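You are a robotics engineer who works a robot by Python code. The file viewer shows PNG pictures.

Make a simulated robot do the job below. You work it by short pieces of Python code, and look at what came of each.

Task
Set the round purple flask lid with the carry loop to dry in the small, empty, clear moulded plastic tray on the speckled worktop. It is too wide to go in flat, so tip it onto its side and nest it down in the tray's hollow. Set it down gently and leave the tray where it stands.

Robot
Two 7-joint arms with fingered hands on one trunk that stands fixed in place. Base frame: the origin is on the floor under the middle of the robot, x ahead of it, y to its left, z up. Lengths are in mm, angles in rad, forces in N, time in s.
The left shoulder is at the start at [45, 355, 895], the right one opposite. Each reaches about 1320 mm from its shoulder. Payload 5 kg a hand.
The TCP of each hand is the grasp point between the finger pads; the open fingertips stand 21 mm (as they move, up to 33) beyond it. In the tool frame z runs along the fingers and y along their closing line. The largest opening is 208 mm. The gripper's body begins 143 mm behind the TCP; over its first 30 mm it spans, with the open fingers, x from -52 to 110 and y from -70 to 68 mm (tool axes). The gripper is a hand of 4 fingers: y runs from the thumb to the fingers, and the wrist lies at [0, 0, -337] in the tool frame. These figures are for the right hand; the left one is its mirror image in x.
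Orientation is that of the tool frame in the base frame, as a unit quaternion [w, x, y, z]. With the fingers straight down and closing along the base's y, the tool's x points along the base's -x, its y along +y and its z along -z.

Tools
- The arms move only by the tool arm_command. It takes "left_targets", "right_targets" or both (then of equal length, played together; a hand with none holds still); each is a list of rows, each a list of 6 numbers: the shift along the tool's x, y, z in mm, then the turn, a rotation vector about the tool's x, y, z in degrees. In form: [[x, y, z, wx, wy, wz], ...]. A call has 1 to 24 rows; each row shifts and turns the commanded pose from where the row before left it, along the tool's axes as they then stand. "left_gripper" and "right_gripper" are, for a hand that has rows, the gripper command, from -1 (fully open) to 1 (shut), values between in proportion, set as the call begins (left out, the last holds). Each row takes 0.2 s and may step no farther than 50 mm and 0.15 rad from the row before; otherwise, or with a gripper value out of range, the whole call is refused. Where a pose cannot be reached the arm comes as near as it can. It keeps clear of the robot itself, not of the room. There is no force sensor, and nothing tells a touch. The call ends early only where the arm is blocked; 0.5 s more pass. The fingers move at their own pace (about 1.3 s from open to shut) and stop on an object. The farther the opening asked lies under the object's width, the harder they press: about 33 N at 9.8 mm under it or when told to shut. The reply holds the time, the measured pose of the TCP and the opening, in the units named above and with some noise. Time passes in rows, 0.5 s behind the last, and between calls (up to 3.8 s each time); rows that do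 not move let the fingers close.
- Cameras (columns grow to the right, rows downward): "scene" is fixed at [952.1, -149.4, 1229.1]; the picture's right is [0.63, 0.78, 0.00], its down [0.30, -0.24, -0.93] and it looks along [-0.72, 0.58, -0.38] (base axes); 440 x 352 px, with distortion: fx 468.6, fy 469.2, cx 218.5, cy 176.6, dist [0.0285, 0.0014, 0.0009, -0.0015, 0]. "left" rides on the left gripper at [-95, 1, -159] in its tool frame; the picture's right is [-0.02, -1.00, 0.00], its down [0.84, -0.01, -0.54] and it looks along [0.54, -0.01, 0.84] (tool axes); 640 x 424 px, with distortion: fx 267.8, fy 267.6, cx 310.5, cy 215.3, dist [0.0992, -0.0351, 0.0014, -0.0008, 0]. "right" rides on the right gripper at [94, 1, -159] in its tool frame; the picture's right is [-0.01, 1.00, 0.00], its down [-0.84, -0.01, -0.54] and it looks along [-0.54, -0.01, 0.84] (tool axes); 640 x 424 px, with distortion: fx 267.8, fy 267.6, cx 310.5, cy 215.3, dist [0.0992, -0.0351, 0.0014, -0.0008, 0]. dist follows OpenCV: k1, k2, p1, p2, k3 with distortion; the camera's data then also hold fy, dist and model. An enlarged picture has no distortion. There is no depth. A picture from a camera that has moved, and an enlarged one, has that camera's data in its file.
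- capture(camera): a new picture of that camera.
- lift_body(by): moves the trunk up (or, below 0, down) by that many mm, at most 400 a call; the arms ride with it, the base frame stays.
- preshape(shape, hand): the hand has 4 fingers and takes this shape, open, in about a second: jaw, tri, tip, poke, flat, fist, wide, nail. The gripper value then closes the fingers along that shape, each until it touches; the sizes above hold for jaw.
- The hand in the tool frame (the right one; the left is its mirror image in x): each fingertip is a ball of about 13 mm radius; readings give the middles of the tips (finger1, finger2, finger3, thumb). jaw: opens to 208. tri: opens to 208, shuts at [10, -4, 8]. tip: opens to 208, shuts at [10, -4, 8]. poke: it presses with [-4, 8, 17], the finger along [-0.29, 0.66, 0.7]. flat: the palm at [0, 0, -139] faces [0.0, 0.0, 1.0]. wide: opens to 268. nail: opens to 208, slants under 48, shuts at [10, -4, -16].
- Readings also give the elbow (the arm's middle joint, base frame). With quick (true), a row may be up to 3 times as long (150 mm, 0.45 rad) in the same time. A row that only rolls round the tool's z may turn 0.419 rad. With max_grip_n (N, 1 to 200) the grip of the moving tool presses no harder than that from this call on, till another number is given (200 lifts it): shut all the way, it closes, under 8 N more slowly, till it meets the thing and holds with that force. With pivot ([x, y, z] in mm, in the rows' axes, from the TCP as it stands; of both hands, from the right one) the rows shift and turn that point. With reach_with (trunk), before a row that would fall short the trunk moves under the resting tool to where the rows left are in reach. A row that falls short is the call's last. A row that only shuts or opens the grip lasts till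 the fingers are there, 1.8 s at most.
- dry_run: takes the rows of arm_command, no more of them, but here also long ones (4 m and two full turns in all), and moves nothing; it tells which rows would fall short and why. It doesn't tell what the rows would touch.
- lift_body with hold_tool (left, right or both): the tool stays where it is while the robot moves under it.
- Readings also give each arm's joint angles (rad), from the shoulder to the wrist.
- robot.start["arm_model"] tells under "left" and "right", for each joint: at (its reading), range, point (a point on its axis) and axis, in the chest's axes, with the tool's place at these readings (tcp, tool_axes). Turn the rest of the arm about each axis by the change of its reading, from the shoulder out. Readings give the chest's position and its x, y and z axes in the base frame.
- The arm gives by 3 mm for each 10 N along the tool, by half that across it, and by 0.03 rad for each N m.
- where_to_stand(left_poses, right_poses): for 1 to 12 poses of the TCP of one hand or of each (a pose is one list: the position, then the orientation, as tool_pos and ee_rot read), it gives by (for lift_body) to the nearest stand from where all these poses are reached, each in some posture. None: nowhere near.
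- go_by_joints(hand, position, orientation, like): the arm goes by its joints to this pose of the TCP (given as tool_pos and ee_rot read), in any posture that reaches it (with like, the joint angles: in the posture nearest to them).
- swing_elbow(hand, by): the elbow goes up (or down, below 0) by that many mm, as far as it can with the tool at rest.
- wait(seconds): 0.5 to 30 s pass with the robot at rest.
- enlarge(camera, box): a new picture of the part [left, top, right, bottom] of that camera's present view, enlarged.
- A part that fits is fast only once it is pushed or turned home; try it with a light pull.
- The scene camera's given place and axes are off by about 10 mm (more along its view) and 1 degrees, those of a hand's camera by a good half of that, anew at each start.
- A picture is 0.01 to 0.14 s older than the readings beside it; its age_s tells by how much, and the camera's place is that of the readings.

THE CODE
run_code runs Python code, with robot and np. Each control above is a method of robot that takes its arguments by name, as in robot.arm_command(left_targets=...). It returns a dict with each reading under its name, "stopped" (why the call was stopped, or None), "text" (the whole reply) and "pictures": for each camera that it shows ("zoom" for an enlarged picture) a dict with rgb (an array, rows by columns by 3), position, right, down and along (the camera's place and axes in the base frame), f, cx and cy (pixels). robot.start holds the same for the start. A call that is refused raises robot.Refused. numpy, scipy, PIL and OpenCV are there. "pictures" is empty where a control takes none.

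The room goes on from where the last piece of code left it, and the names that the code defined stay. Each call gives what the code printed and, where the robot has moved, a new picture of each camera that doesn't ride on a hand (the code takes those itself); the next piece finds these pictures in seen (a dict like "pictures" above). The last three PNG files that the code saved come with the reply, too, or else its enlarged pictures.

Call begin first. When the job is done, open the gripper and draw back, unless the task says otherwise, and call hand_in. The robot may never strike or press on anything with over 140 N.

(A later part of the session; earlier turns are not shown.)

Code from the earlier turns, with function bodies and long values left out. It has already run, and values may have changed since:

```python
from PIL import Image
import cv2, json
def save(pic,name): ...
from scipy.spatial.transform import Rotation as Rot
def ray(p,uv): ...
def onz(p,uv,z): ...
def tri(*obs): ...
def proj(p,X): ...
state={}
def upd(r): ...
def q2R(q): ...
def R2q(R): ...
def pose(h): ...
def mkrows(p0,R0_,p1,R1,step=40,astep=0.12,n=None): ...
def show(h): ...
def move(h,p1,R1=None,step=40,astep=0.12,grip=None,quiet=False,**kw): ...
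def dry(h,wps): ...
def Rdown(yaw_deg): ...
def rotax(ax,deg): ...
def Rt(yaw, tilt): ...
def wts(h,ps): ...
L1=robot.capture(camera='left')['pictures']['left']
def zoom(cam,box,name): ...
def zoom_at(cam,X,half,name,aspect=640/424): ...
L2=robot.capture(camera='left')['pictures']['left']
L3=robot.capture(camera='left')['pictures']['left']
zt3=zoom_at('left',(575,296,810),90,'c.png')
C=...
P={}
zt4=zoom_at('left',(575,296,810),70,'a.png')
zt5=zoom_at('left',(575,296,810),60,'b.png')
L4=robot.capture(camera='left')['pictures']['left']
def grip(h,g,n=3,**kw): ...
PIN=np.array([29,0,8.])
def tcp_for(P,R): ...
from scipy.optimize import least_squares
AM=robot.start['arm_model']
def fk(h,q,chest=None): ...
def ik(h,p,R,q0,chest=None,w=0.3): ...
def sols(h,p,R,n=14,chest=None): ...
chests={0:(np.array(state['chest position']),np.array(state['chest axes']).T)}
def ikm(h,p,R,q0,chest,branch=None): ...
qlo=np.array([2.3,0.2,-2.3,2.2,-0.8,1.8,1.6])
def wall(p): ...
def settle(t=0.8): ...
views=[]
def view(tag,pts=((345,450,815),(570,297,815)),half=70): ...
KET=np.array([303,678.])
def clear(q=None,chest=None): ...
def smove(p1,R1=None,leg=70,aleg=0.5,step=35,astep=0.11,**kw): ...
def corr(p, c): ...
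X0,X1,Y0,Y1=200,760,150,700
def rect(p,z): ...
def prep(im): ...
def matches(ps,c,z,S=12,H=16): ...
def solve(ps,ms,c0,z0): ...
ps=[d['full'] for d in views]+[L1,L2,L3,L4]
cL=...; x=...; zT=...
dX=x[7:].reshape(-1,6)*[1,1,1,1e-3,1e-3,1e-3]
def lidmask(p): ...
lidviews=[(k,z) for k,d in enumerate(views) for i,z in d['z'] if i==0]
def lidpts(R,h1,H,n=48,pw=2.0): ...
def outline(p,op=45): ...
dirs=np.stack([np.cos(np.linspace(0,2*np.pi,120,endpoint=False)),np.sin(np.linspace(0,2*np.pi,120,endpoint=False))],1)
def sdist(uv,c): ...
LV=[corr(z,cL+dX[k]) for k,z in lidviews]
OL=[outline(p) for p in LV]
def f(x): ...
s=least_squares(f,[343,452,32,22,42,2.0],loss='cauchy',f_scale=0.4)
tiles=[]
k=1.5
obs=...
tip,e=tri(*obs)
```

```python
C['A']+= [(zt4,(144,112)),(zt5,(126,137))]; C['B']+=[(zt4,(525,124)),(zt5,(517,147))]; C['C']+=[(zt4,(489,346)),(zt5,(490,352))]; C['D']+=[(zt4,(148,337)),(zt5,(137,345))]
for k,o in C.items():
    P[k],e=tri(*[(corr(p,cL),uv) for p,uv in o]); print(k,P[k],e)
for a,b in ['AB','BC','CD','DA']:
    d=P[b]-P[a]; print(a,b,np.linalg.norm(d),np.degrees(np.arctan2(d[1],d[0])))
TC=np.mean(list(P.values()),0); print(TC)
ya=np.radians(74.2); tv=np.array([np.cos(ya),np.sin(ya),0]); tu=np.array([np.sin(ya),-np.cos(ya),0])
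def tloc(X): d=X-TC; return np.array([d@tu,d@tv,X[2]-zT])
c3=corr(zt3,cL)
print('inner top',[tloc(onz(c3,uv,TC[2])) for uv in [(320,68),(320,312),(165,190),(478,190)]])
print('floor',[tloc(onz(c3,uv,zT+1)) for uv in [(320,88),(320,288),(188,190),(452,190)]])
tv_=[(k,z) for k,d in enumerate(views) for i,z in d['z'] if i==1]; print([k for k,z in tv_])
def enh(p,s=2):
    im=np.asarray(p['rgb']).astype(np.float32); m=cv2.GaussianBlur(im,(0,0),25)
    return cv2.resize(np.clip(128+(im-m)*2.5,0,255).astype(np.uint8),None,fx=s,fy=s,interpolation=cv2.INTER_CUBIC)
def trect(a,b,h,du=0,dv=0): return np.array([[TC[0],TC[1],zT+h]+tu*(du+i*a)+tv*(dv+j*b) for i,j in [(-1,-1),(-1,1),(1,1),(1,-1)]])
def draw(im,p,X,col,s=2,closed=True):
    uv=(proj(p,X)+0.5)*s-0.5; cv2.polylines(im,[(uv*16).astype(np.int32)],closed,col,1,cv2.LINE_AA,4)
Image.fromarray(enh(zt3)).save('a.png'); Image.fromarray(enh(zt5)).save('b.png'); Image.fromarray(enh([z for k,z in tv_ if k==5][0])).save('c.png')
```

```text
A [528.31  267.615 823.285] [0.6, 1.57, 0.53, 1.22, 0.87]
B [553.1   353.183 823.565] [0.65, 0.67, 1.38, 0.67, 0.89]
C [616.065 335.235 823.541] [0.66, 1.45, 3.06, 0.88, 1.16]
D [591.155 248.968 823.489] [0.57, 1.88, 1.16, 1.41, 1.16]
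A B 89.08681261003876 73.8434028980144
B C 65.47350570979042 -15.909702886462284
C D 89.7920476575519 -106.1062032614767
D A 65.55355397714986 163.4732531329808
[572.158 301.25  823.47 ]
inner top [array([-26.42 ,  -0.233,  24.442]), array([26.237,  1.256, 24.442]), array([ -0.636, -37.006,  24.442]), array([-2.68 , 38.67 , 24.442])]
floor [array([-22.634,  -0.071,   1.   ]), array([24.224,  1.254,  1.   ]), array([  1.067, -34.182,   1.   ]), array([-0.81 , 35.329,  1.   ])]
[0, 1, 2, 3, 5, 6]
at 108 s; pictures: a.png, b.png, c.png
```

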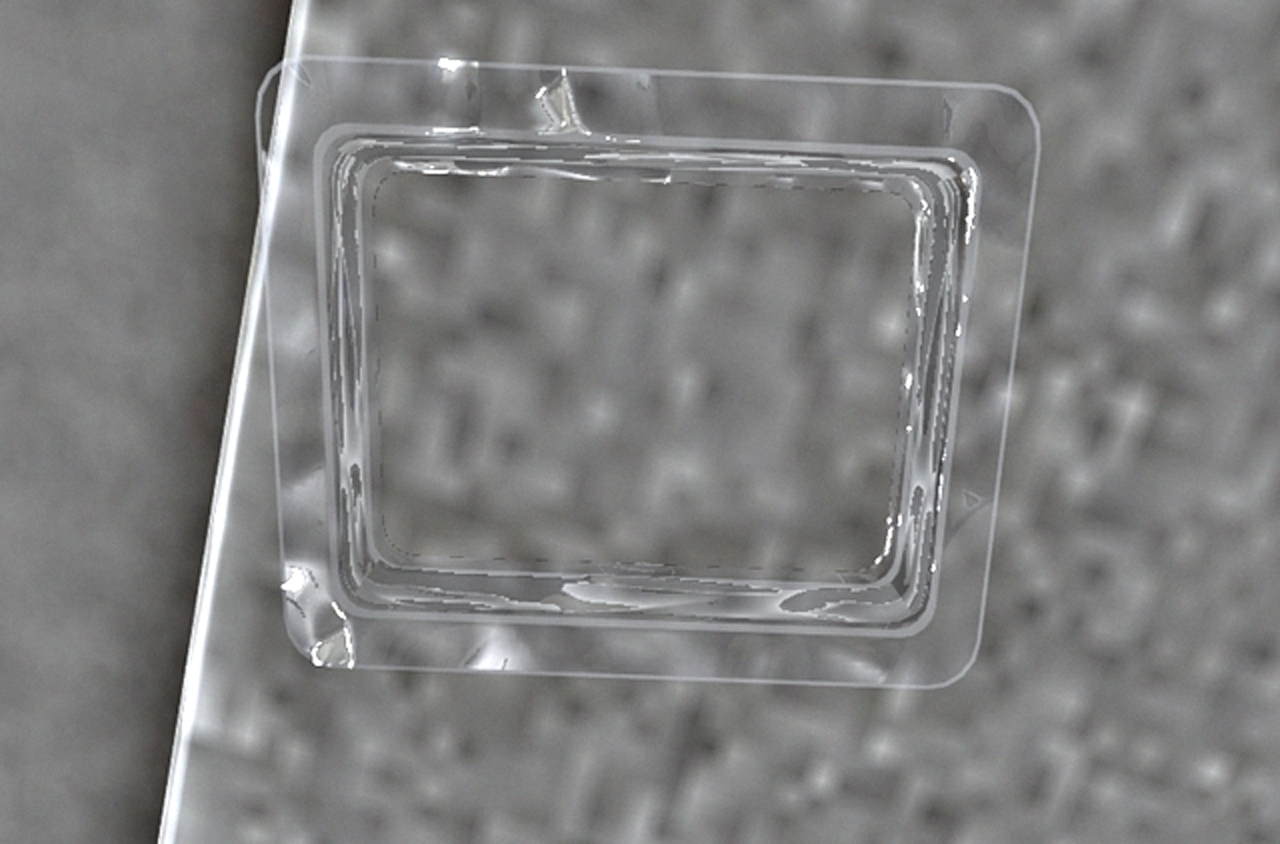

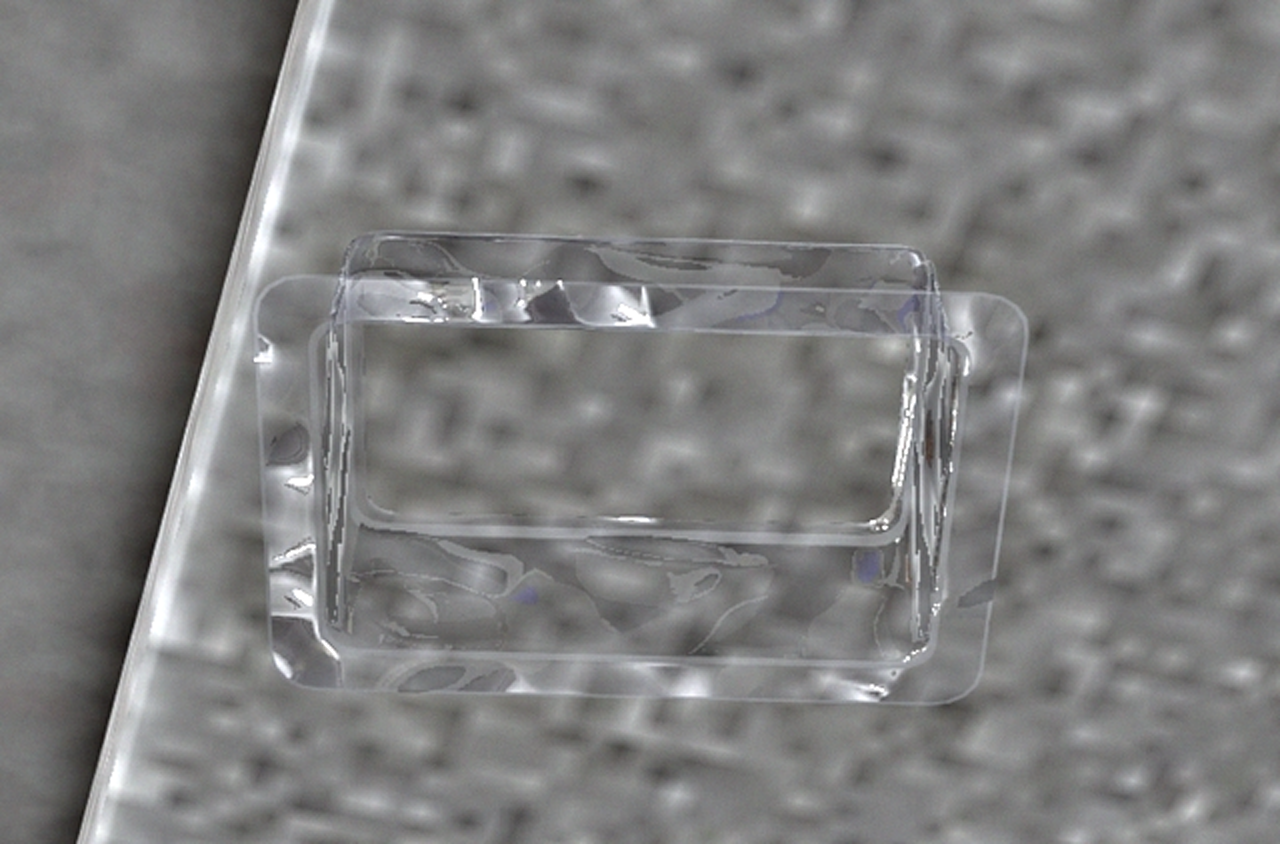

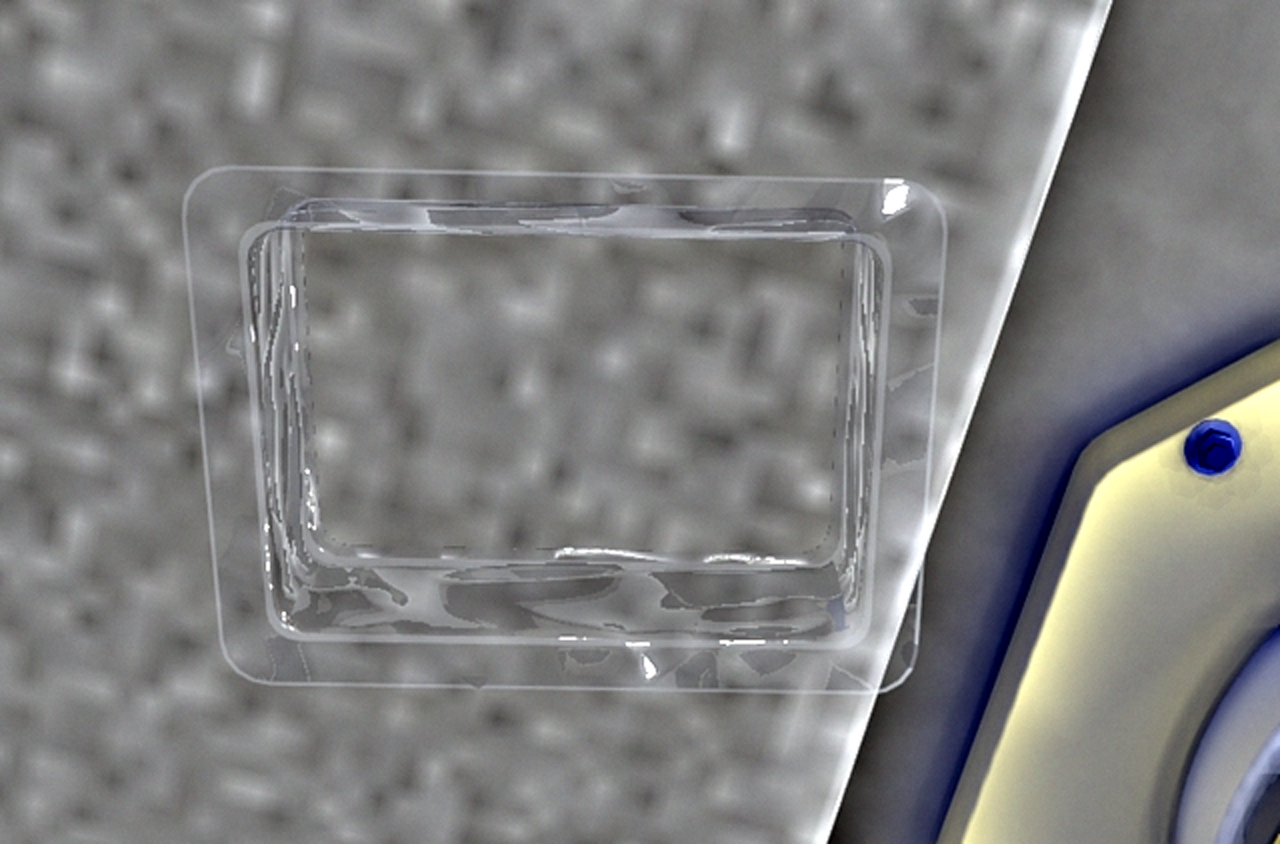

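```python
cp=corr(L2,cL+dX[9]); im=rect(cp,zT)[::-1].copy()
im=cv2.resize(im,None,fx=2,fy=2,interpolation=cv2.INTER_CUBIC)
for xx in range(200,760,50): cv2.line(im,((xx-X0)*2,0),((xx-X0)*2,im.shape[0]),(255,255,0),1); cv2.putText(im,str(xx),((xx-X0)*2+2,12),0,0.45,(255,0,0),1)
for yy in range(150,700,50): cv2.line(im,(0,(Y1-1-yy)*2),(im.shape[1],(Y1-1-yy)*2),(255,255,0),1); cv2.putText(im,str(yy),(2,(Y1-1-yy)*2-2),0,0.45,(255,0,0),1)
Image.fromarray(im).save('a.png')
print('mug rim',tri((corr(L2,cL),(315,101)),(corr(L1,cL),(370,196)),(corr(views[4]['full'],cL),(195,134))))
print('handle',tri((corr(L2,cL),(336,148)),(corr(L1,cL),(407,198)),(corr(views[4]['full'],cL),(255,83))))
for lid in [(320,470),(305,478)]:
  for phi in [-70,-80]:
    R=Rt(phi,78); q,e,m=ikm('left',tcp_for((lid[0],lid[1],816),R),R,qlo,chests[150],'lo'); print(lid,phi,e,m,q)
    dry('left',[(tcp_for((lid[0],lid[1],816),R),R)])
```

```text
mug rim (array([494.551, 450.849, 874.893]), [2.21, 1.6, 1.12])
handle (array([527.004, 386.75 , 853.039]), [0.97, 0.27, 0.73])
(320, 470) -70 0.0028944122430860104 0.05771818927322103 [ 2.177  0.193 -2.508  2.296 -0.959  1.877  1.914]
every row is in reach
left fingertips at the last pose, as now bent (base frame): [[255.0, 459.0, 874.0], [259.0, 448.0, 817.0], [379.0, 492.0, 817.0], [376.0, 504.0, 874.0]]
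(320, 470) -80 0.002985529920791783 0.07297605707662314 [ 2.199  0.104 -2.493  2.388 -1.029  1.826  1.917]
every row is in reach
left fingertips at the last pose, as now bent (base frame): [[253.0, 470.0, 874.0], [255.0, 458.0, 817.0], [381.0, 481.0, 817.0], [380.0, 493.0, 874.0]]
(305, 478) -70 0.0029289920345357684 0.060776319008224 [ 2.172  0.214 -2.505  2.333 -0.962  1.873  1.948]
every row is in reach
left fingertips at the last pose, as now bent (base frame): [[239.0, 467.0, 874.0], [243.0, 456.0, 817.0], [363.0, 500.0, 817.0], [360.0, 511.0, 874.0]]
(305, 478) -80 0.003229684278983341 0.07660945129322805 [ 2.191  0.12  -2.489  2.425 -1.029  1.822  1.955]
every row is in reach
left fingertips at the last pose, as now bent (base frame): [[238.0, 478.0, 874.0], [240.0, 466.0, 817.0], [366.0, 489.0, 817.0], [365.0, 501.0, 874.0]]
at 108 s; pictures: scene, a.png
```

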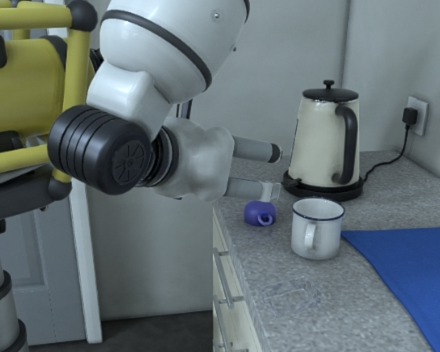

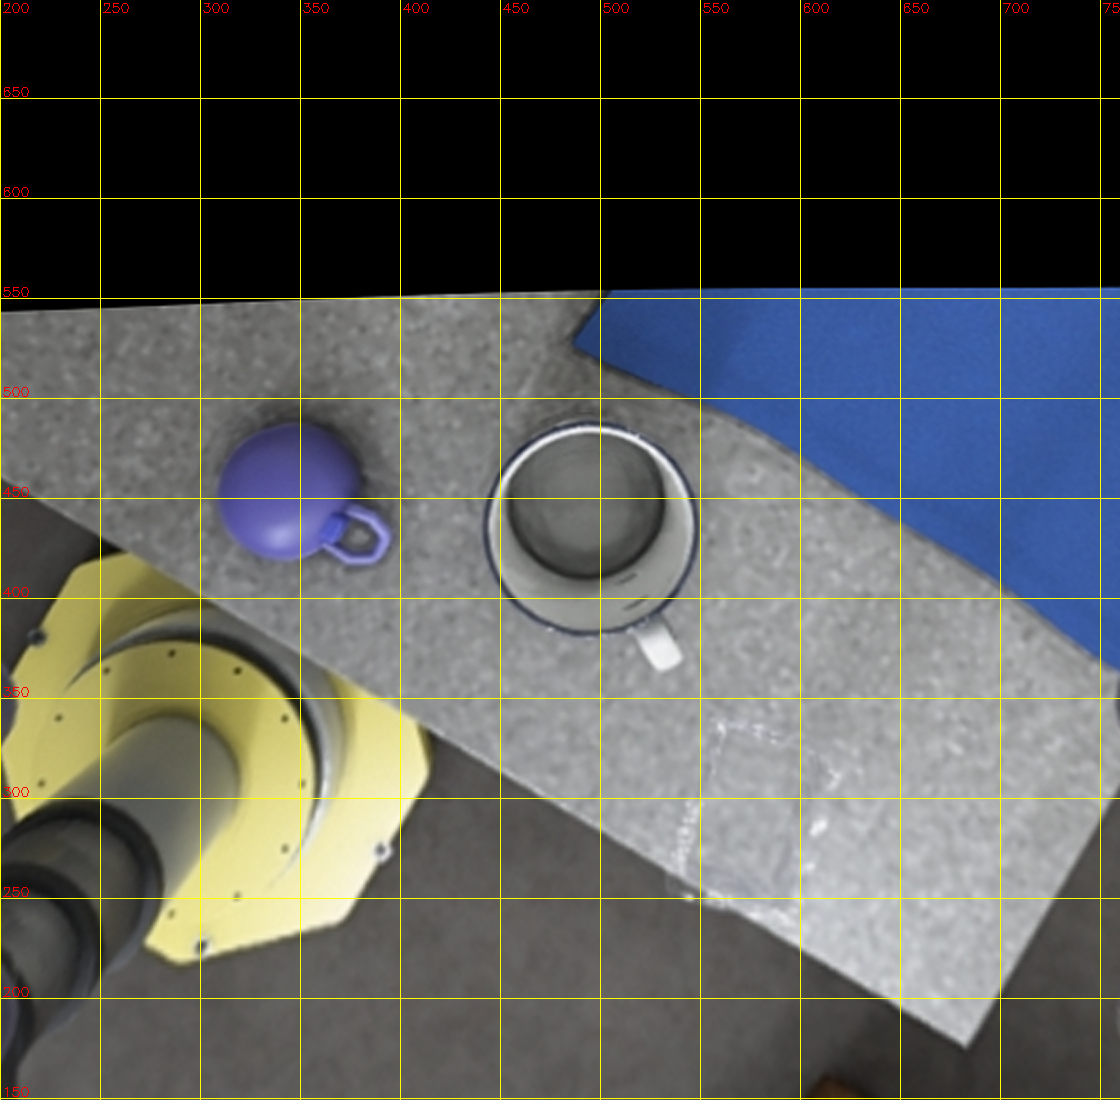

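```python
def gcmd(w): return float(1-2*w/207.0)
smove((370,400,975),Rt(-60,30))
smove((349,455,930),Rdown(-30),grip=gcmd(75))
smove((349,455,885),Rdown(-30))
settle()
def cap(cam='left'):
    p=robot.capture(camera=cam)['pictures'][cam]; return p
def tipsW(h='left'):
    p,R=pose(h); return p+np.array(state[h+'_fingertips'])@R.T
def circ(im,p,X,r,col,s=1):
    d=X-p['position']; d/=np.linalg.norm(d); a=np.cross(d,[0.3,0.1,1]); a/=np.linalg.norm(a); b=np.cross(d,a); t=np.linspace(0,2*np.pi,40)
    draw(im,p,X+r*(np.outer(np.cos(t),a)+np.outer(np.sin(t),b)),col,s)
def hull(im,p,Xs,col,s=1):
    uv=(proj(p,Xs)+0.5)*s-0.5; cv2.polylines(im,[(cv2.convexHull(uv.astype(np.float32))*16).astype(np.int32)],True,col,1,cv2.LINE_AA,4)
LP=lidpts(31.5,20.6,41.9,pw=1.87)
z=corr(zoom('left',[170,60,470,260],'tmp.png'),cL); im=np.asarray(z['rgb']).astype(np.uint8).copy()
for X in tipsW(): circ(im,z,X,13,(0,255,0))
hull(im,z,LP+[349,455.3,zT],(255,255,0)); Image.fromarray(im).save('a.png'); print(tipsW())
```

```text
left p [371.1 398.9 973.6] x [ 0.431 -0.748 -0.505] y [-0.866 -0.5    0.002] z [-0.254  0.436 -0.863] w 103.4 
  q [2.641, 0.686, -2.243, 2.244, -0.822, 1.766, 1.681] elbow [248.8, 657.4, 1394.6] chest [5.9, -0.5, 1047.3] t 110.3
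  clear (237, array([531., 383.]))
elbow low 147
left p [350.4 455.6 930.8] x [ 0.868 -0.497 -0.007] y [-0.497 -0.868 -0.004] z [-0.004  0.007 -1.   ] w 75.6 
  q [2.894, 1.304, -2.346, 2.443, -1.005, 1.695, 2.096] elbow [91.4, 839.4, 1193.5] chest [4.4, -0.0, 1046.5] t 114.0
  clear (148, array([298., 308.]))
elbow low 140
left p [347.5 455.4 884.4] x [ 0.864 -0.504 -0.001] y [-0.504 -0.864  0.002] z [-0.002 -0.001 -1.   ] w 75.6 
  q [2.937, 1.33, -2.496, 2.499, -1.094, 1.621, 2.087] elbow [85.1, 845.1, 1183.8] chest [3.8, 0.2, 1050.0] t 116.1
  clear (147, array([290., 307.]))
[[297.082 426.738 877.364]
 [346.769 396.809 875.984]
 [398.102 482.981 875.637]
 [348.213 513.952 876.315]]
at 117 s; pictures: scene, tmp.png, a.png
```

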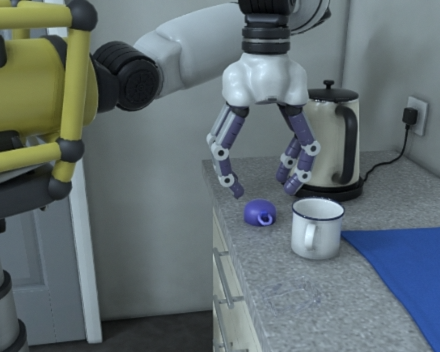

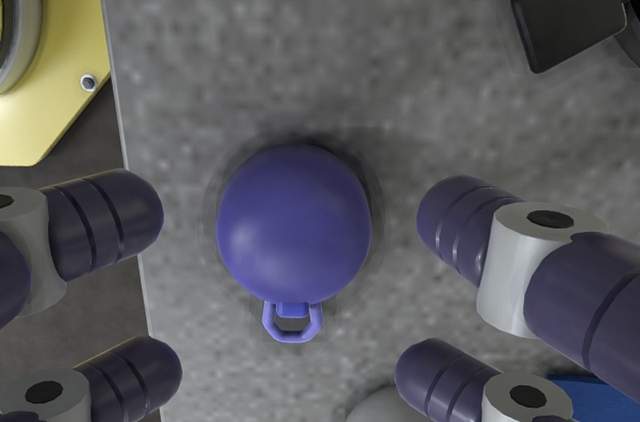

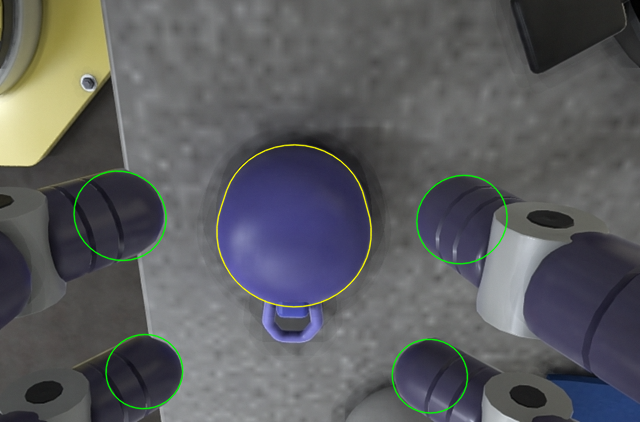

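```python
def chest_at(l):
    a=l/150.; p=chests[0][0]*(1-a)+chests[150][0]*a
    ang=np.arcsin(chests[0][1][0,2])*(1-a)+np.arcsin(chests[150][1][0,2])*a
    return p,rotax([0,1,0],np.degrees(ang))
qn=np.array(state['left_joint angles'])
for l in [75,30,0,-50]:
    ch=chest_at(l)
    for p,yaw in [((349,455,824),-30),((330,452,824),-78),((330,452,880),-78)]:
        out=[]
        for q1 in [2.3,2.6,2.9]:
            lo,hi=np.array(AM['left']['range']).T; R=Rdown(yaw)
            def f(q):
                T,TR,_=fk('left',q,ch); return np.r_[T-p,300*Rot.from_matrix(R.T@TR).as_rotvec(),3*(q[0]-q1)]
            s=least_squares(f,np.clip(qn,lo+1e-3,hi-1e-3),bounds=(lo,hi))
            print(l,p,'err %.1f'%np.linalg.norm(s.fun[:6]),s.x,'elbow',fk('left',s.x,ch)[2][3].round(),clear(s.x,ch)[0])
```

```text
75 (349, 455, 824) err 0.0 [ 2.3    1.417 -1.701  2.503 -1.075  1.799  2.184] elbow [ 128.  853. 1038.] 42
75 (349, 455, 824) err 0.0 [ 2.6    1.403 -2.02   2.503 -1.068  1.752  2.158] elbow [ 116.  852. 1059.] 57
75 (349, 455, 824) err 0.0 [ 2.9    1.363 -2.345  2.503 -1.057  1.688  2.122] elbow [  99.  849. 1088.] 76
75 (330, 452, 824) err 8.3 [ 2.311  1.426 -1.693  2.513 -1.038  1.81   1.357] elbow [ 124.  854. 1036.] 45
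75 (330, 452, 824) err 8.3 [ 2.607  1.414 -2.006  2.513 -1.032  1.768  1.332] elbow [ 112.  854. 1055.] 58
75 (330, 452, 824) err 8.3 [ 2.902  1.379 -2.324  2.513 -1.024  1.711  1.297] elbow [  96.  851. 1081.] 75
75 (330, 452, 880) err 0.0 [ 2.3    1.386 -1.542  2.467 -0.934  1.882  1.396] elbow [ 137.  850. 1052.] 68
75 (330, 452, 880) err 0.0 [ 2.6    1.379 -1.863  2.467 -0.93   1.834  1.358] elbow [ 119.  849. 1073.] 86
75 (330, 452, 880) err 0.0 [ 2.9    1.349 -2.188  2.467 -0.922  1.776  1.313] elbow [  98.  846. 1099.] 106
30 (349, 455, 824) err 0.0 [ 2.3    1.389 -1.562  2.459 -0.978  1.869  2.209] elbow [ 144.  850. 1003.] 18
30 (349, 455, 824) err 0.0 [ 2.6    1.38  -1.883  2.459 -0.972  1.819  2.175] elbow [ 128.  849. 1025.] 35
30 (349, 455, 824) err 0.0 [ 2.9    1.348 -2.209  2.459 -0.963  1.759  2.132] elbow [ 108.  846. 1052.] 55
30 (330, 452, 824) err 0.0 [ 2.3    1.404 -1.529  2.493 -0.944  1.874  1.4  ] elbow [ 138.  852. 1000.] 22
30 (330, 452, 824) err 0.0 [ 2.6    1.398 -1.848  2.493 -0.94   1.83   1.367] elbow [ 122.  851. 1019.] 36
30 (330, 452, 824) err 0.0 [ 2.9    1.371 -2.17   2.493 -0.934  1.778  1.327] elbow [ 103.  849. 1043.] 54
30 (330, 452, 880) err 0.0 [ 2.3    1.347 -1.414  2.411 -0.848  1.951  1.43 ] elbow [ 157.  844. 1020.] 43
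30 (330, 452, 880) err 0.0 [ 2.6    1.347 -1.739  2.411 -0.845  1.898  1.38 ] elbow [ 134.  844. 1042.] 63
30 (330, 452, 880) err 0.0 [ 2.9    1.323 -2.066  2.411 -0.839  1.839  1.325] elbow [ 109.  841. 1068.] 86
0 (349, 455, 824) err 0.0 [ 2.3    1.365 -1.475  2.425 -0.919  1.916  2.23 ] elbow [157. 847. 981.] 4
0 (349, 455, 824) err 0.0 [ 2.6    1.361 -1.798  2.425 -0.914  1.863  2.188] elbow [ 137.  846. 1004.] 20
0 (349, 455, 824) err 0.0 [ 2.9    1.334 -2.125  2.425 -0.906  1.803  2.14 ] elbow [ 115.  843. 1031.] 41
0 (330, 452, 824) err 0.0 [ 2.3    1.379 -1.441  2.457 -0.882  1.92   1.422] elbow [151. 849. 978.] 8
0 (330, 452, 824) err 0.0 [ 2.6    1.377 -1.762  2.457 -0.88   1.873  1.381] elbow [132. 848. 999.] 23
0 (330, 452, 824) err 0.0 [ 2.9    1.354 -2.086  2.457 -0.875  1.819  1.335] elbow [ 110.  846. 1022.] 41
0 (330, 452, 880) err 0.0 [ 2.3    1.317 -1.333  2.368 -0.796  1.998  1.458] elbow [172. 840. 999.] 25
0 (330, 452, 880) err 0.0 [ 2.6    1.322 -1.662  2.368 -0.795  1.941  1.397] elbow [ 145.  840. 1023.] 48
0 (330, 452, 880) err 0.0 [ 2.9    1.302 -1.992  2.368 -0.789  1.881  1.334] elbow [ 116.  838. 1049.] 72
-50 (349, 455, 824) err 0.0 [ 2.3    1.318 -1.337  2.359 -0.831  1.995  2.273] elbow [182. 840. 945.] 0
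-50 (349, 455, 824) err 0.0 [ 2.6    1.323 -1.666  2.359 -0.827  1.936  2.215] elbow [155. 840. 970.] 0
-50 (349, 455, 824) err 0.0 [ 2.9    1.303 -1.996  2.359 -0.82   1.874  2.155] elbow [127. 838. 996.] 19
-50 (330, 452, 824) err 0.0 [ 2.3    1.328 -1.302  2.389 -0.79   1.997  1.468] elbow [177. 841. 943.] 0
-50 (330, 452, 824) err 0.0 [ 2.6    1.336 -1.629  2.389 -0.79   1.943  1.41 ] elbow [150. 842. 966.] 2
-50 (330, 452, 824) err 0.0 [ 2.9    1.319 -1.957  2.389 -0.786  1.887  1.351] elbow [123. 840. 990.] 21
-50 (330, 452, 880) err 0.0 [ 2.629  1.276 -1.574  2.291 -0.72   2.007  1.424] elbow [162. 832. 993.] 24
-50 (330, 452, 880) err 0.0 [ 2.629  1.276 -1.574  2.291 -0.72   2.007  1.424] elbow [162. 832. 993.] 24
-50 (330, 452, 880) err 0.0 [ 2.9    1.263 -1.877  2.291 -0.717  1.95   1.353] elbow [ 131.  830. 1017.] 48
at 117 s; pictures: none, as the robot has not moved
```

```python
ch=chests[150]
for P_,yaw in [((349,455.3,870),0),((349,455.3,816),0),((325,465,830),-46),((325,465,816),-46),((325,465,880),-46)]:
    R=Rt(yaw,25); q,e,m=ikm('left',tcp_for(P_,R),R,np.array([2.6,1.0,-2.2,2.2,-1.0,1.7,2.3]),ch,'lo'); print(P_,yaw,'%.1f %.2f'%(e,m),q,fk('left',q,ch)[2][3].round(),clear(q,ch)[0])
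R=Rt(0,25); R2=Rt(-46,25)
dry('left',[(tcp_for((349,455.3,880),R),R),(tcp_for((349,455.3,816),R),R),(tcp_for((325,465,816),R2),R2)])
```

```text
(349, 455.3, 870) 0 0.0 0.23 [ 2.516  1.203 -2.255  2.279 -0.853  1.782  2.563] [ 170.  821. 1199.] 144
(349, 455.3, 816) 0 0.0 0.20 [ 2.395  1.231 -2.238  2.312 -0.954  1.728  2.568] [ 179.  826. 1172.] 109
(325, 465, 830) -46 0.0 0.05 [ 2.499  1.098 -2.275  2.461 -1.061  1.782  1.957] [ 202.  796. 1233.] 149
(325, 465, 816) -46 0.0 0.04 [ 2.461  1.104 -2.27   2.469 -1.092  1.771  1.968] [ 207.  798. 1225.] 137
(325, 465, 880) -46 0.0 0.09 [ 2.622  1.073 -2.29   2.423 -0.96   1.825  1.917] [ 183.  790. 1263.] 150
every row is in reach
left fingertips at the last pose, as now bent (base frame): [[254.0, 468.0, 840.0], [291.0, 430.0, 815.0], [362.0, 500.0, 815.0], [327.0, 538.0, 840.0]]
at 117 s; pictures: scene
```

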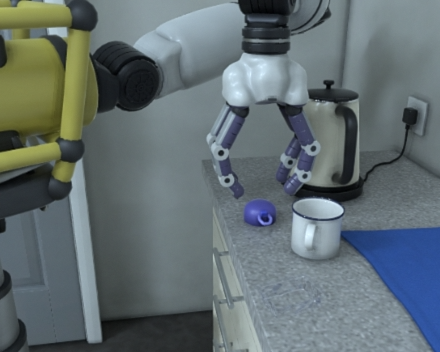

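```python
ch=chests[300]
for P_,yaw in [((349,455.3,870),0),((349,455.3,816),0),((325,465,816),-46),((325,465,880),-46)]:
    R=Rt(yaw,25); q,e,m=ikm('left',tcp_for(P_,R),R,np.array([2.6,1.0,-2.2,2.2,-1.0,1.7,2.3]),ch,'lo'); print(P_,yaw,'%.1f %.2f'%(e,m),q,fk('left',q,ch)[2][3].round(),clear(q,ch)[0])
R=Rt(-15,25)
smove(tcp_for((355,452,900),R),R,grip=gcmd(85))
r=upd(robot.lift_body(by=140)); show('left'); print(clear())
R=Rt(0,25)
smove(tcp_for((349,455.3,880),R),R,leg=50)
settle()
def overlay(box,lidW=None,name='a.png',cam='left'):
    z=corr(zoom(cam,box,name),cL); im=np.asarray(z['rgb']).astype(np.uint8).copy()
    for X in tipsW(): circ(im,z,X,13,(0,255,0))
    if lidW is not None: hull(im,z,lidW,(255,255,0))
    Image.fromarray(im).save(name); return z
overlay([120,60,500,310],LP+[349,455.3,zT]); print(tipsW())
```

```text
(349, 455.3, 870) 0 0.0 0.19 [ 2.145  1.245 -2.216  2.323 -1.14   1.621  2.559] [ 193.  828. 1281.] 144
(349, 455.3, 816) 0 0.0 0.20 [ 2.024  1.24  -2.216  2.315 -1.238  1.553  2.554] [ 204.  827. 1260.] 142
(325, 465, 816) -46 0.0 0.04 [ 2.013  1.125 -2.218  2.475 -1.443  1.662  2.047] [ 252.  802. 1281.] 150
(325, 465, 880) -46 0.0 0.03 [ 2.197  1.123 -2.24   2.483 -1.293  1.707  2.017] [ 234.  802. 1322.] 150
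elbow low 154
elbow low 154
left p [333.8 458.9 919.2] x [ 0.874 -0.237 -0.423] y [-0.262 -0.965 -0.001] z [-0.408  0.112 -0.906] w 85.4 
  q [2.789, 0.976, -2.552, 2.264, -0.791, 1.688, 2.203] elbow [164.4, 764.6, 1316.2] chest [3.2, 1.0, 1045.9] t 121.2
  clear (153, array([396., 334.]))
left p [ 334.1  458.5 1059.7] x [ 0.875 -0.236 -0.422] y [-0.263 -0.965 -0.005] z [-0.406  0.115 -0.907] w 85.4 
  q [2.15, 1.178, -1.798, 2.257, -0.874, 1.967, 2.461] elbow [215.0, 812.1, 1301.4] chest [-0.2, -0.5, 1185.8] t 123.6
(193, array([419., 267.]))
elbow low 158
elbow low 151
elbow low 145
left p [325.2 454.8 900.5] x [ 0.908  0.006 -0.42 ] y [ 0.006 -1.    -0.001] z [-0.42  -0.001 -0.908] w 85.4 
  q [2.47, 1.138, -2.559, 2.327, -1.052, 1.499, 2.489] elbow [187.3, 809.7, 1351.0] chest [0.9, -0.6, 1189.4] t 131.0
  clear (145, array([398., 283.]))
[[296.162 398.781 905.556]
 [347.832 398.904 881.01 ]
 [347.826 509.705 880.358]
 [295.627 510.679 905.917]]
at 132 s; pictures: scene, a.png
```

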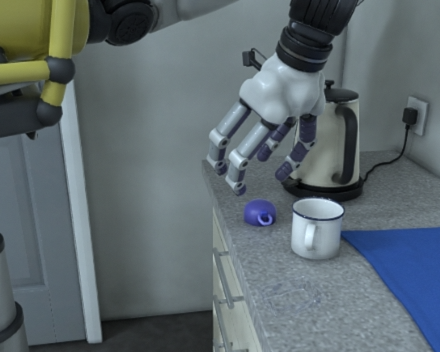

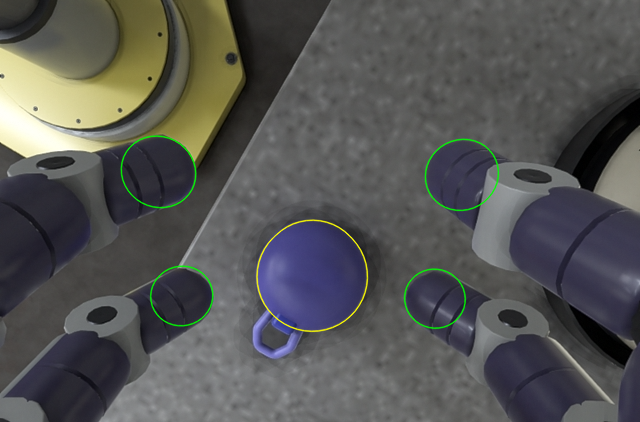

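```python
def clear(q=None,chest=None):
    q=state['left_joint angles'] if q is None else q
    T,TR,pts=fk('left',q,chest); best=1e9
    for a,b in [(pts[1],pts[3]),(pts[3],pts[5])]:
        for s in np.linspace(0,1,25):
            p=a+(b-a)*s
            d1=np.hypot(max(0,np.linalg.norm(p[:2]-KET)-80),max(0,p[2]-1045))
            d2=np.hypot(max(0,np.linalg.norm(p[:2]-[410,622])-25),max(0,p[2]-1005))
            best=min(best,d1,d2)
    return round(best),np.round(wall(pts[3]))
def avgpose(h='left',n=4):
    Ps=[];Qs=[]
    for i in range(n):
        upd(robot.wait(seconds=0.5)); p,R=pose(h); Ps.append(p); Qs.append(R)
    R=Rot.from_matrix(Qs).mean().as_matrix(); p=np.mean(Ps,0)
    state[h+'_tool_pos']=list(p); state[h+'_ee_rot']=R2q(R)
    return p,R
def pin():
    p,R=pose('left'); return p+R@PIN
def pmove(P_,R,step=10,astep=0.06,**kw):
    r=move('left',tcp_for(P_,R),R,step=step,astep=astep,quiet=True,**kw); avgpose(n=3)
    R_=pose('left')[1]
    print('pin',pin(),'roterr deg',np.degrees(Rot.from_matrix(R.T@R_).as_rotvec()),'w',state['left_width'],'clear',clear()[0],'q',state['left_joint angles'],r['stopped']); return r
R=Rt(0,25)
pmove((349.5,455.3,845),R)
pmove((349.5,455.3,825),R,step=7)
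overlay([120,60,500,310],LP+[349,455.3,zT]); print(tipsW())
z=zoom('scene',[190,110,370,254],'b.png')
```

```text
pin [349.811 457.453 844.832] roterr deg [-0.025 -0.07  -0.112] w 85.4 clear 178 q [2.306, 1.182, -2.452, 2.32, -1.134, 1.51, 2.513] None
pin [349.445 454.686 825.499] roterr deg [-0.025 -0.07  -0.112] w 85.4 clear 159 q [2.196, 1.203, -2.367, 2.32, -1.178, 1.518, 2.534] None
[[297.151 398.674 850.099]
 [348.666 398.685 825.228]
 [348.872 509.486 824.526]
 [296.836 510.573 850.413]]
at 137 s; pictures: scene, a.png, b.png
```

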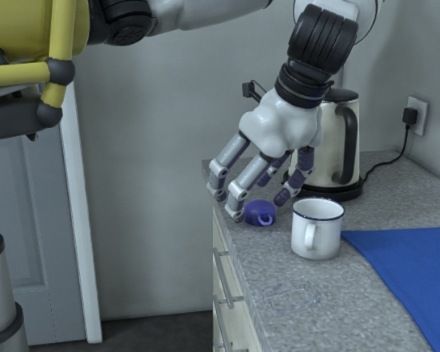

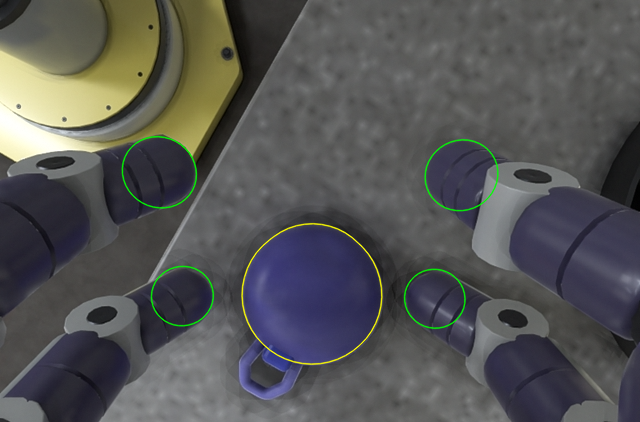

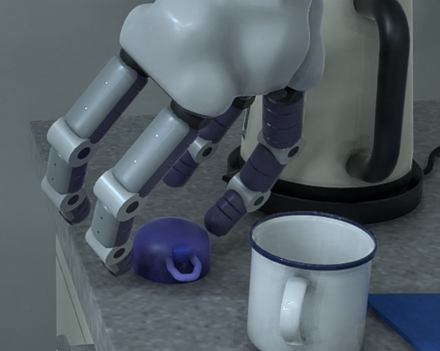

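```python
pmove((350,455.6,817.5),R,step=5)
grip('left',gcmd(72),2); print(tipsW())
grip('left',gcmd(50),4,max_grip_n=12); settle(); print(state['left_width'],state['left_fingertips']); print(tipsW())
overlay([170,130,450,315],LP+[349,455.3,zT])
```

```text
pin [348.87  454.069 817.462] roterr deg [0.004 0.005 0.195] w 85.3 clear 148 q [2.107, 1.218, -2.29, 2.318, -1.211, 1.536, 2.541] None
w 71.8 [[-29.5, 48.9, 8.9], [27.5, 50.3, 8.7], [28.6, -49.9, 8.9], [-28.9, -47.6, 7.9]] None
[[295.192 405.49  841.647]
 [346.944 403.78  817.776]
 [348.487 503.973 817.196]
 [296.765 501.982 842.364]]
w 52.0 [[-28.8, 37.7, 8.9], [29.0, 43.5, 10.6], [29.1, -43.2, 10.0], [-28.6, -38.4, 8.1]] None
52.0 [[-29.2, 37.5, 7.9], [29.4, 42.2, 8.7], [28.8, -41.9, 8.9], [-28.6, -38.4, 8.1]]
[[297.252 417.382 842.378]
 [350.124 412.34  817.161]
 [349.988 496.442 817.122]
 [298.158 493.277 841.848]]
at 143 s; pictures: scene, a.png
```

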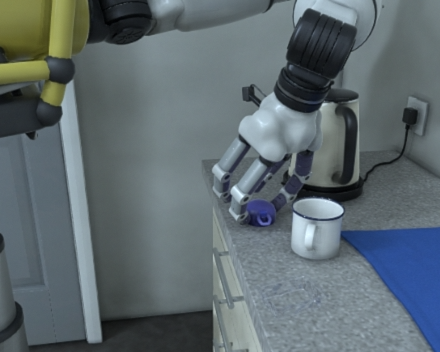

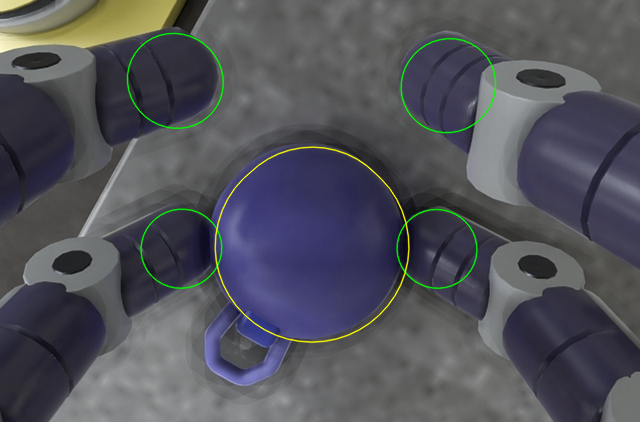

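```python
p0,R0h=pose('left')
lid_in_tool=(LP+[348.5,454.2,zT]-p0)@R0h
pmove(pin()+[0,0,15],R,step=5)
p,Rn=pose('left'); overlay([170,130,450,315],p+lid_in_tool@Rn.T); print(state['left_fingertips'])
z=zoom('scene',[215,165,315,245],'b.png')
```

```text
pin [350.055 454.553 831.922] roterr deg [-0.025 -0.431 -0.112] w 52.1 clear 152 q [2.082, 1.241, -2.215, 2.314, -1.182, 1.588, 2.553] None
[[-29.2, 37.5, 7.9], [29.5, 41.3, 9.2], [28.8, -40.8, 9.1], [-28.6, -38.4, 8.1]]
at 146 s; pictures: scene, a.png, b.png
```

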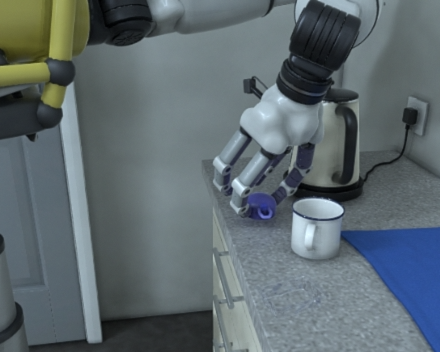

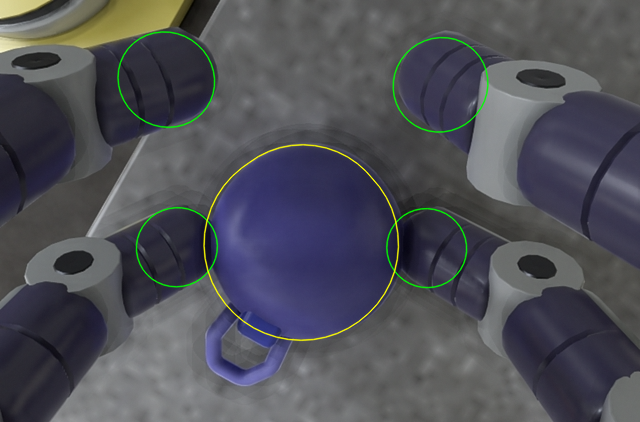

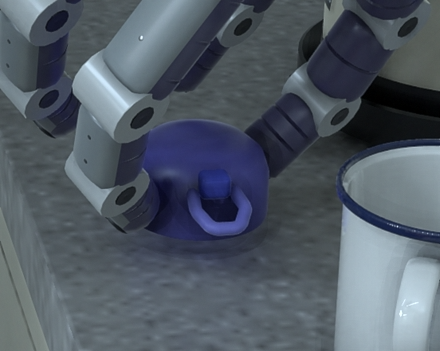

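```python
for i in range(10):
    r=upd(robot.wait(seconds=0.5)); print(r['t'],r['left_tool_pos'],r['chest position'],r['left_fingertips'][1:3])
```

```text
146.7 [327.3, 454.4, 851.6] [0.9, -0.4, 1184.6] [[29.5, 41.3, 9.2], [28.8, -40.8, 9.1]]
147.2 [327.3, 454.5, 851.6] [0.9, -0.4, 1184.6] [[29.5, 41.3, 9.2], [28.8, -40.8, 9.1]]
147.7 [327.3, 454.5, 851.6] [0.9, -0.4, 1184.6] [[29.5, 41.3, 9.2], [28.8, -40.8, 9.1]]
148.2 [327.3, 454.5, 851.6] [0.9, -0.4, 1184.6] [[29.5, 41.3, 9.2], [28.8, -40.8, 9.1]]
148.7 [327.3, 454.5, 851.6] [0.9, -0.4, 1184.6] [[29.5, 41.3, 9.2], [28.8, -40.8, 9.1]]
149.2 [327.3, 454.5, 851.6] [0.9, -0.4, 1184.6] [[29.5, 41.3, 9.2], [28.8, -40.8, 9.1]]
149.7 [327.3, 454.5, 851.6] [0.9, -0.4, 1184.6] [[29.5, 41.3, 9.2], [28.8, -40.8, 9.1]]
150.2 [327.3, 454.5, 851.6] [0.9, -0.4, 1184.6] [[29.5, 41.3, 9.2], [28.8, -40.8, 9.1]]
150.8 [327.3, 454.5, 851.6] [0.9, -0.4, 1184.6] [[29.5, 41.3, 9.2], [28.8, -40.8, 9.1]]
151.3 [327.3, 454.5, 851.6] [0.9, -0.4, 1184.6] [[29.5, 41.3, 9.2], [28.8, -40.8, 9.1]]
at 151 s; pictures: scene
```

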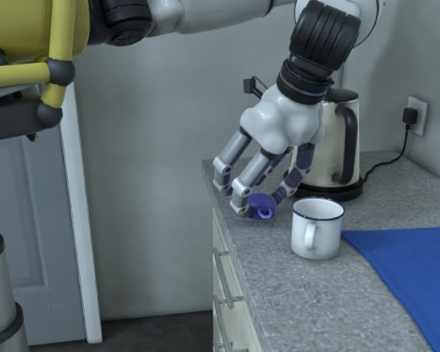

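```python
p,Rn=pose('left')
for i in range(2):
    z=zoom('left',[170,130,450,315],'b.png'); print((z['position']-p)@Rn, z['right']@Rn, z['along']@Rn, z['cx'],z['cy'],z['f'])
f_=cap(); print((f_['position']-p)@Rn, f_['right']@Rn, f_['along']@Rn)
for d in views: 
    p_,R_=d['pose']; f_=d['full']; print(d['tag'],(f_['position']-p_)@R_, f_['right']@R_, f_['along']@R_)
overlay([170,130,450,315],p+lid_in_tool@Rn.T)
```

```text
[ -95.247   -0.016 -159.56 ] [-0.015 -1.     0.001] [ 0.538 -0.008  0.843] 320.6 195.3 618.1
[ -95.247   -0.016 -159.56 ] [-0.015 -1.     0.001] [ 0.538 -0.008  0.843] 320.6 195.3 618.1
[ -95.247   -0.016 -159.56 ] [-0.015 -1.     0.001] [ 0.538 -0.008  0.843]
v0 [ -95.77    -0.449 -159.9  ] [-0.014 -1.     0.002] [ 0.538 -0.006  0.843]
v1 [ -95.18     0.385 -158.416] [-0.015 -1.    -0.001] [ 0.54  -0.009  0.841]
v2 [ -93.208    2.226 -159.27 ] [-0.014 -1.     0.001] [ 0.538 -0.007  0.843]
v3 [ -94.572    3.077 -158.921] [-0.014 -1.    -0.002] [ 0.537 -0.009  0.843]
v4 [ -94.098    0.694 -160.431] [-0.014 -1.     0.001] [ 0.538 -0.007  0.843]
v5 [ -93.73    -0.687 -159.978] [-0.015 -1.     0.004] [ 0.537 -0.005  0.844]
t35 [ -93.868    1.038 -159.176] [-0.015 -1.     0.001] [ 0.539 -0.007  0.842]
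t70 [ -95.853    3.424 -159.369] [-0.015 -1.     0.   ] [ 0.539 -0.008  0.842]
at 151 s; pictures: b.png, a.png
```

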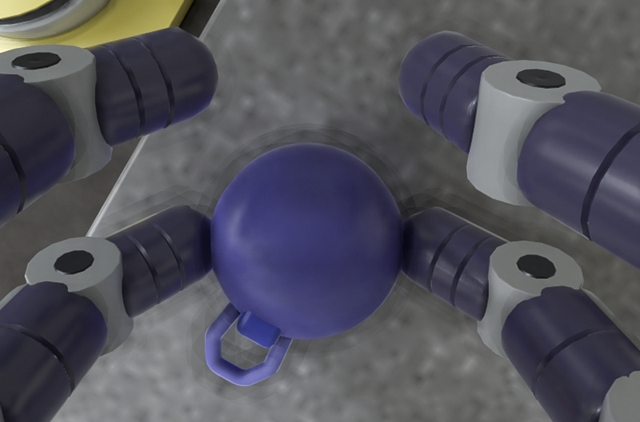

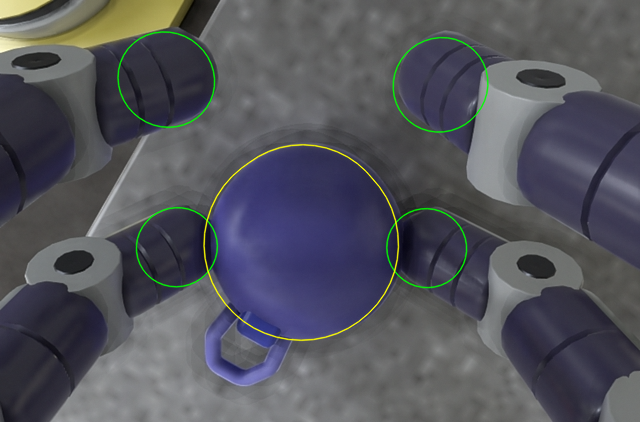

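```python
def avgpose(h='left',n=1):
    upd(robot.wait(seconds=0.6))
    c=cap(h); M=np.stack([c['right'],c['down'],c['along']],1); p,R=pose(h)
    if h=='left':
        Rc=M@MT.T; U,_,Vt=np.linalg.svd(Rc); Rc=U@Vt
        R=Rot.from_matrix([Rc,Rc,R]).mean().as_matrix(); pc=c['position']-R@CT
        p=0.7*pc+0.3*p
        state[h+'_tool_pos']=list(p); state[h+'_ee_rot']=R2q(R)
    return p,R
Ms=[];Cs=[]
for d in views:
    p_,R_=d['pose']; f_=d['full']; Ms.append(R_.T@np.stack([f_['right'],f_['down'],f_['along']],1)); Cs.append((f_['position']-p_)@R_)
MT=Rot.from_matrix(Ms).mean().as_matrix(); CT=np.array([-94.7,1.0,-159.3]); print(MT,np.mean(Cs,0))
def intool(z):
    q=dict(z); q['position']=CT; q['right'],q['down'],q['along']=MT.T; return corr(q,cL)
R2=Rt(-46,25)
pmove((338,460,833),Rt(-23,25),step=10,astep=0.07)
pmove((325,465,832),R2,step=10,astep=0.07)
zz=zoom('left',[170,130,450,315],'a.png')
```

```text
[[-0.014  0.843  0.538]
 [-1.    -0.013 -0.007]
 [ 0.001 -0.538  0.843]] [ -94.535    1.213 -159.433]
pin [336.398 460.372 833.235] roterr deg [-0.107  0.049  0.076] w 51.7 clear 164 q [2.07, 1.182, -2.204, 2.388, -1.272, 1.649, 2.29] None
pin [325.542 465.621 831.325] roterr deg [ 0.072  0.251 -0.001] w 51.7 clear 171 q [2.059, 1.134, -2.199, 2.482, -1.393, 1.689, 2.037] None
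at 156 s; pictures: scene, a.png
```

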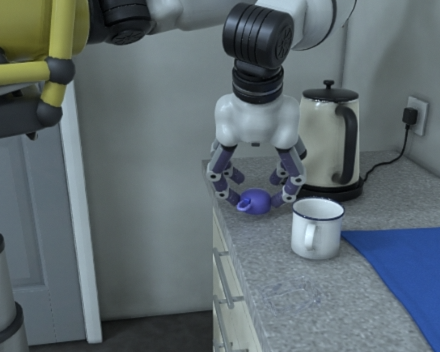

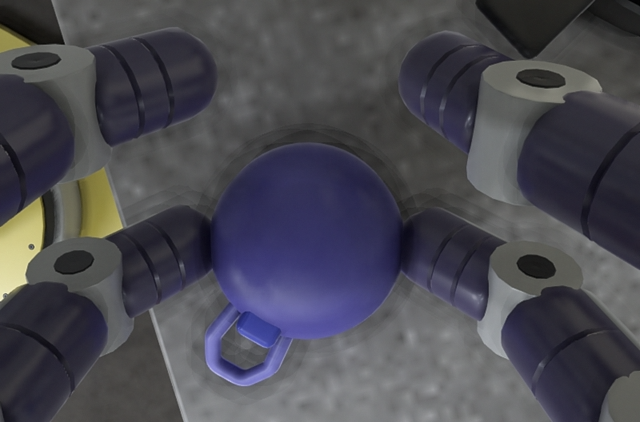

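```python
pmove((325,465,820),R2,step=4)
pmove((325,465,817.0),R2,step=1.5)
grip('left',gcmd(68),3); grip('left',gcmd(85),2)
pmove((332,455,880),R2,step=15)
za=overlay([120,60,500,310],LP+[324,465,zT])
```

```text
pin [325.035 463.75  818.166] roterr deg [ 0.069 -0.113  0.064] w 51.7 clear 162 q [2.033, 1.126, -2.208, 2.478, -1.417, 1.677, 2.046] None
pin [324.338 466.024 819.674] roterr deg [ 0.075 -0.132  0.116] w 51.7 clear 161 q [2.033, 1.131, -2.21, 2.478, -1.419, 1.679, 2.042] None
w 67.1 [[-29.2, 48.2, 7.5], [29.6, 41.6, 6.9], [28.8, -40.4, 7.4], [-29.2, -46.9, 7.3]] None
w 85.2 [[-28.5, 54.6, 7.9], [29.1, 54.7, 7.8], [28.8, -54.8, 7.4], [-30.4, -55.0, 8.0]] None
pin [332.94  456.383 879.428] roterr deg [-0.033  0.19  -0.385] w 85.5 clear 208 q [2.129, 1.119, -2.14, 2.466, -1.274, 1.742, 2.039] None
at 164 s; pictures: scene, a.png
```

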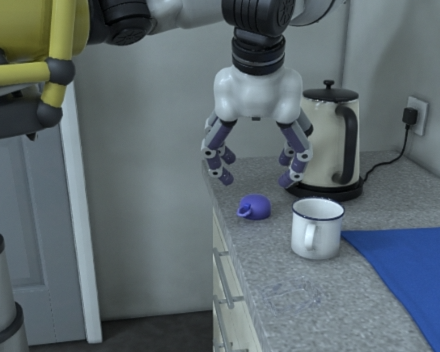

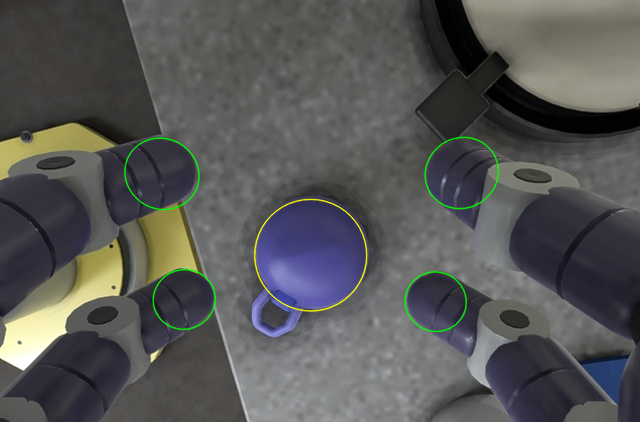

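```python
def fitlid_xy(zs,x0):
    OL=[outline(p) for p in zs]
    def f(x):
        Pm=LP+[x[0],x[1],zT]
        return np.concatenate([sdist(proj(p,Pm),c)*np.dot(Pm[0]-p['position'],p['along'])/p['f'] for p,c in zip(zs,OL)])
    s=least_squares(f,x0,loss='cauchy',f_scale=0.4); return s.x,np.median(np.abs(s.fun))
zb=corr(zoom_at('left',(326,455,818),53,'a.png'),cL)
lxy,e=fitlid_xy([zb],[324,465]); print(lxy,e)
t=onz(za,(266,332),zT+17); print(t,np.degrees(np.arctan2(*(t[:2]-lxy)[::-1])))
PHI=-78; RG=Rt(PHI,78); ug=np.array([np.cos(np.radians(PHI)),np.sin(np.radians(PHI)),0])
PG=np.array([lxy[0],lxy[1],zT+17.5])+11*ug
Ra=Rt(-65,55)
dry('left',[(tcp_for((340,420,900),Ra),Ra),(tcp_for(PG+40*ug+[0,0,55],RG),RG),(tcp_for(PG,RG),RG)])
for l in [150,300]:
    q,e,m=ikm('left',tcp_for(PG,RG),RG,qlo,chests[l],'lo'); print(l,e,m,q)
```

```text
[323.962 466.319] 0.4668895137571259
[337.684 414.504 816.028] -75.16739344681842
every row is in reach
left fingertips at the last pose, as now bent (base frame): [[271.0, 456.0, 873.0], [273.0, 444.0, 816.0], [381.0, 467.0, 816.0], [379.0, 479.0, 874.0]]
150 0.002694303960348613 0.07863581070265235 [ 2.201  0.089 -2.487  2.342 -0.991  1.831  1.896]
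300 0.002990749615006497 0.04591910672528776 [ 1.811  0.121 -2.52   2.185 -1.182  1.865  2.057]
at 164 s; pictures: scene, a.png
```

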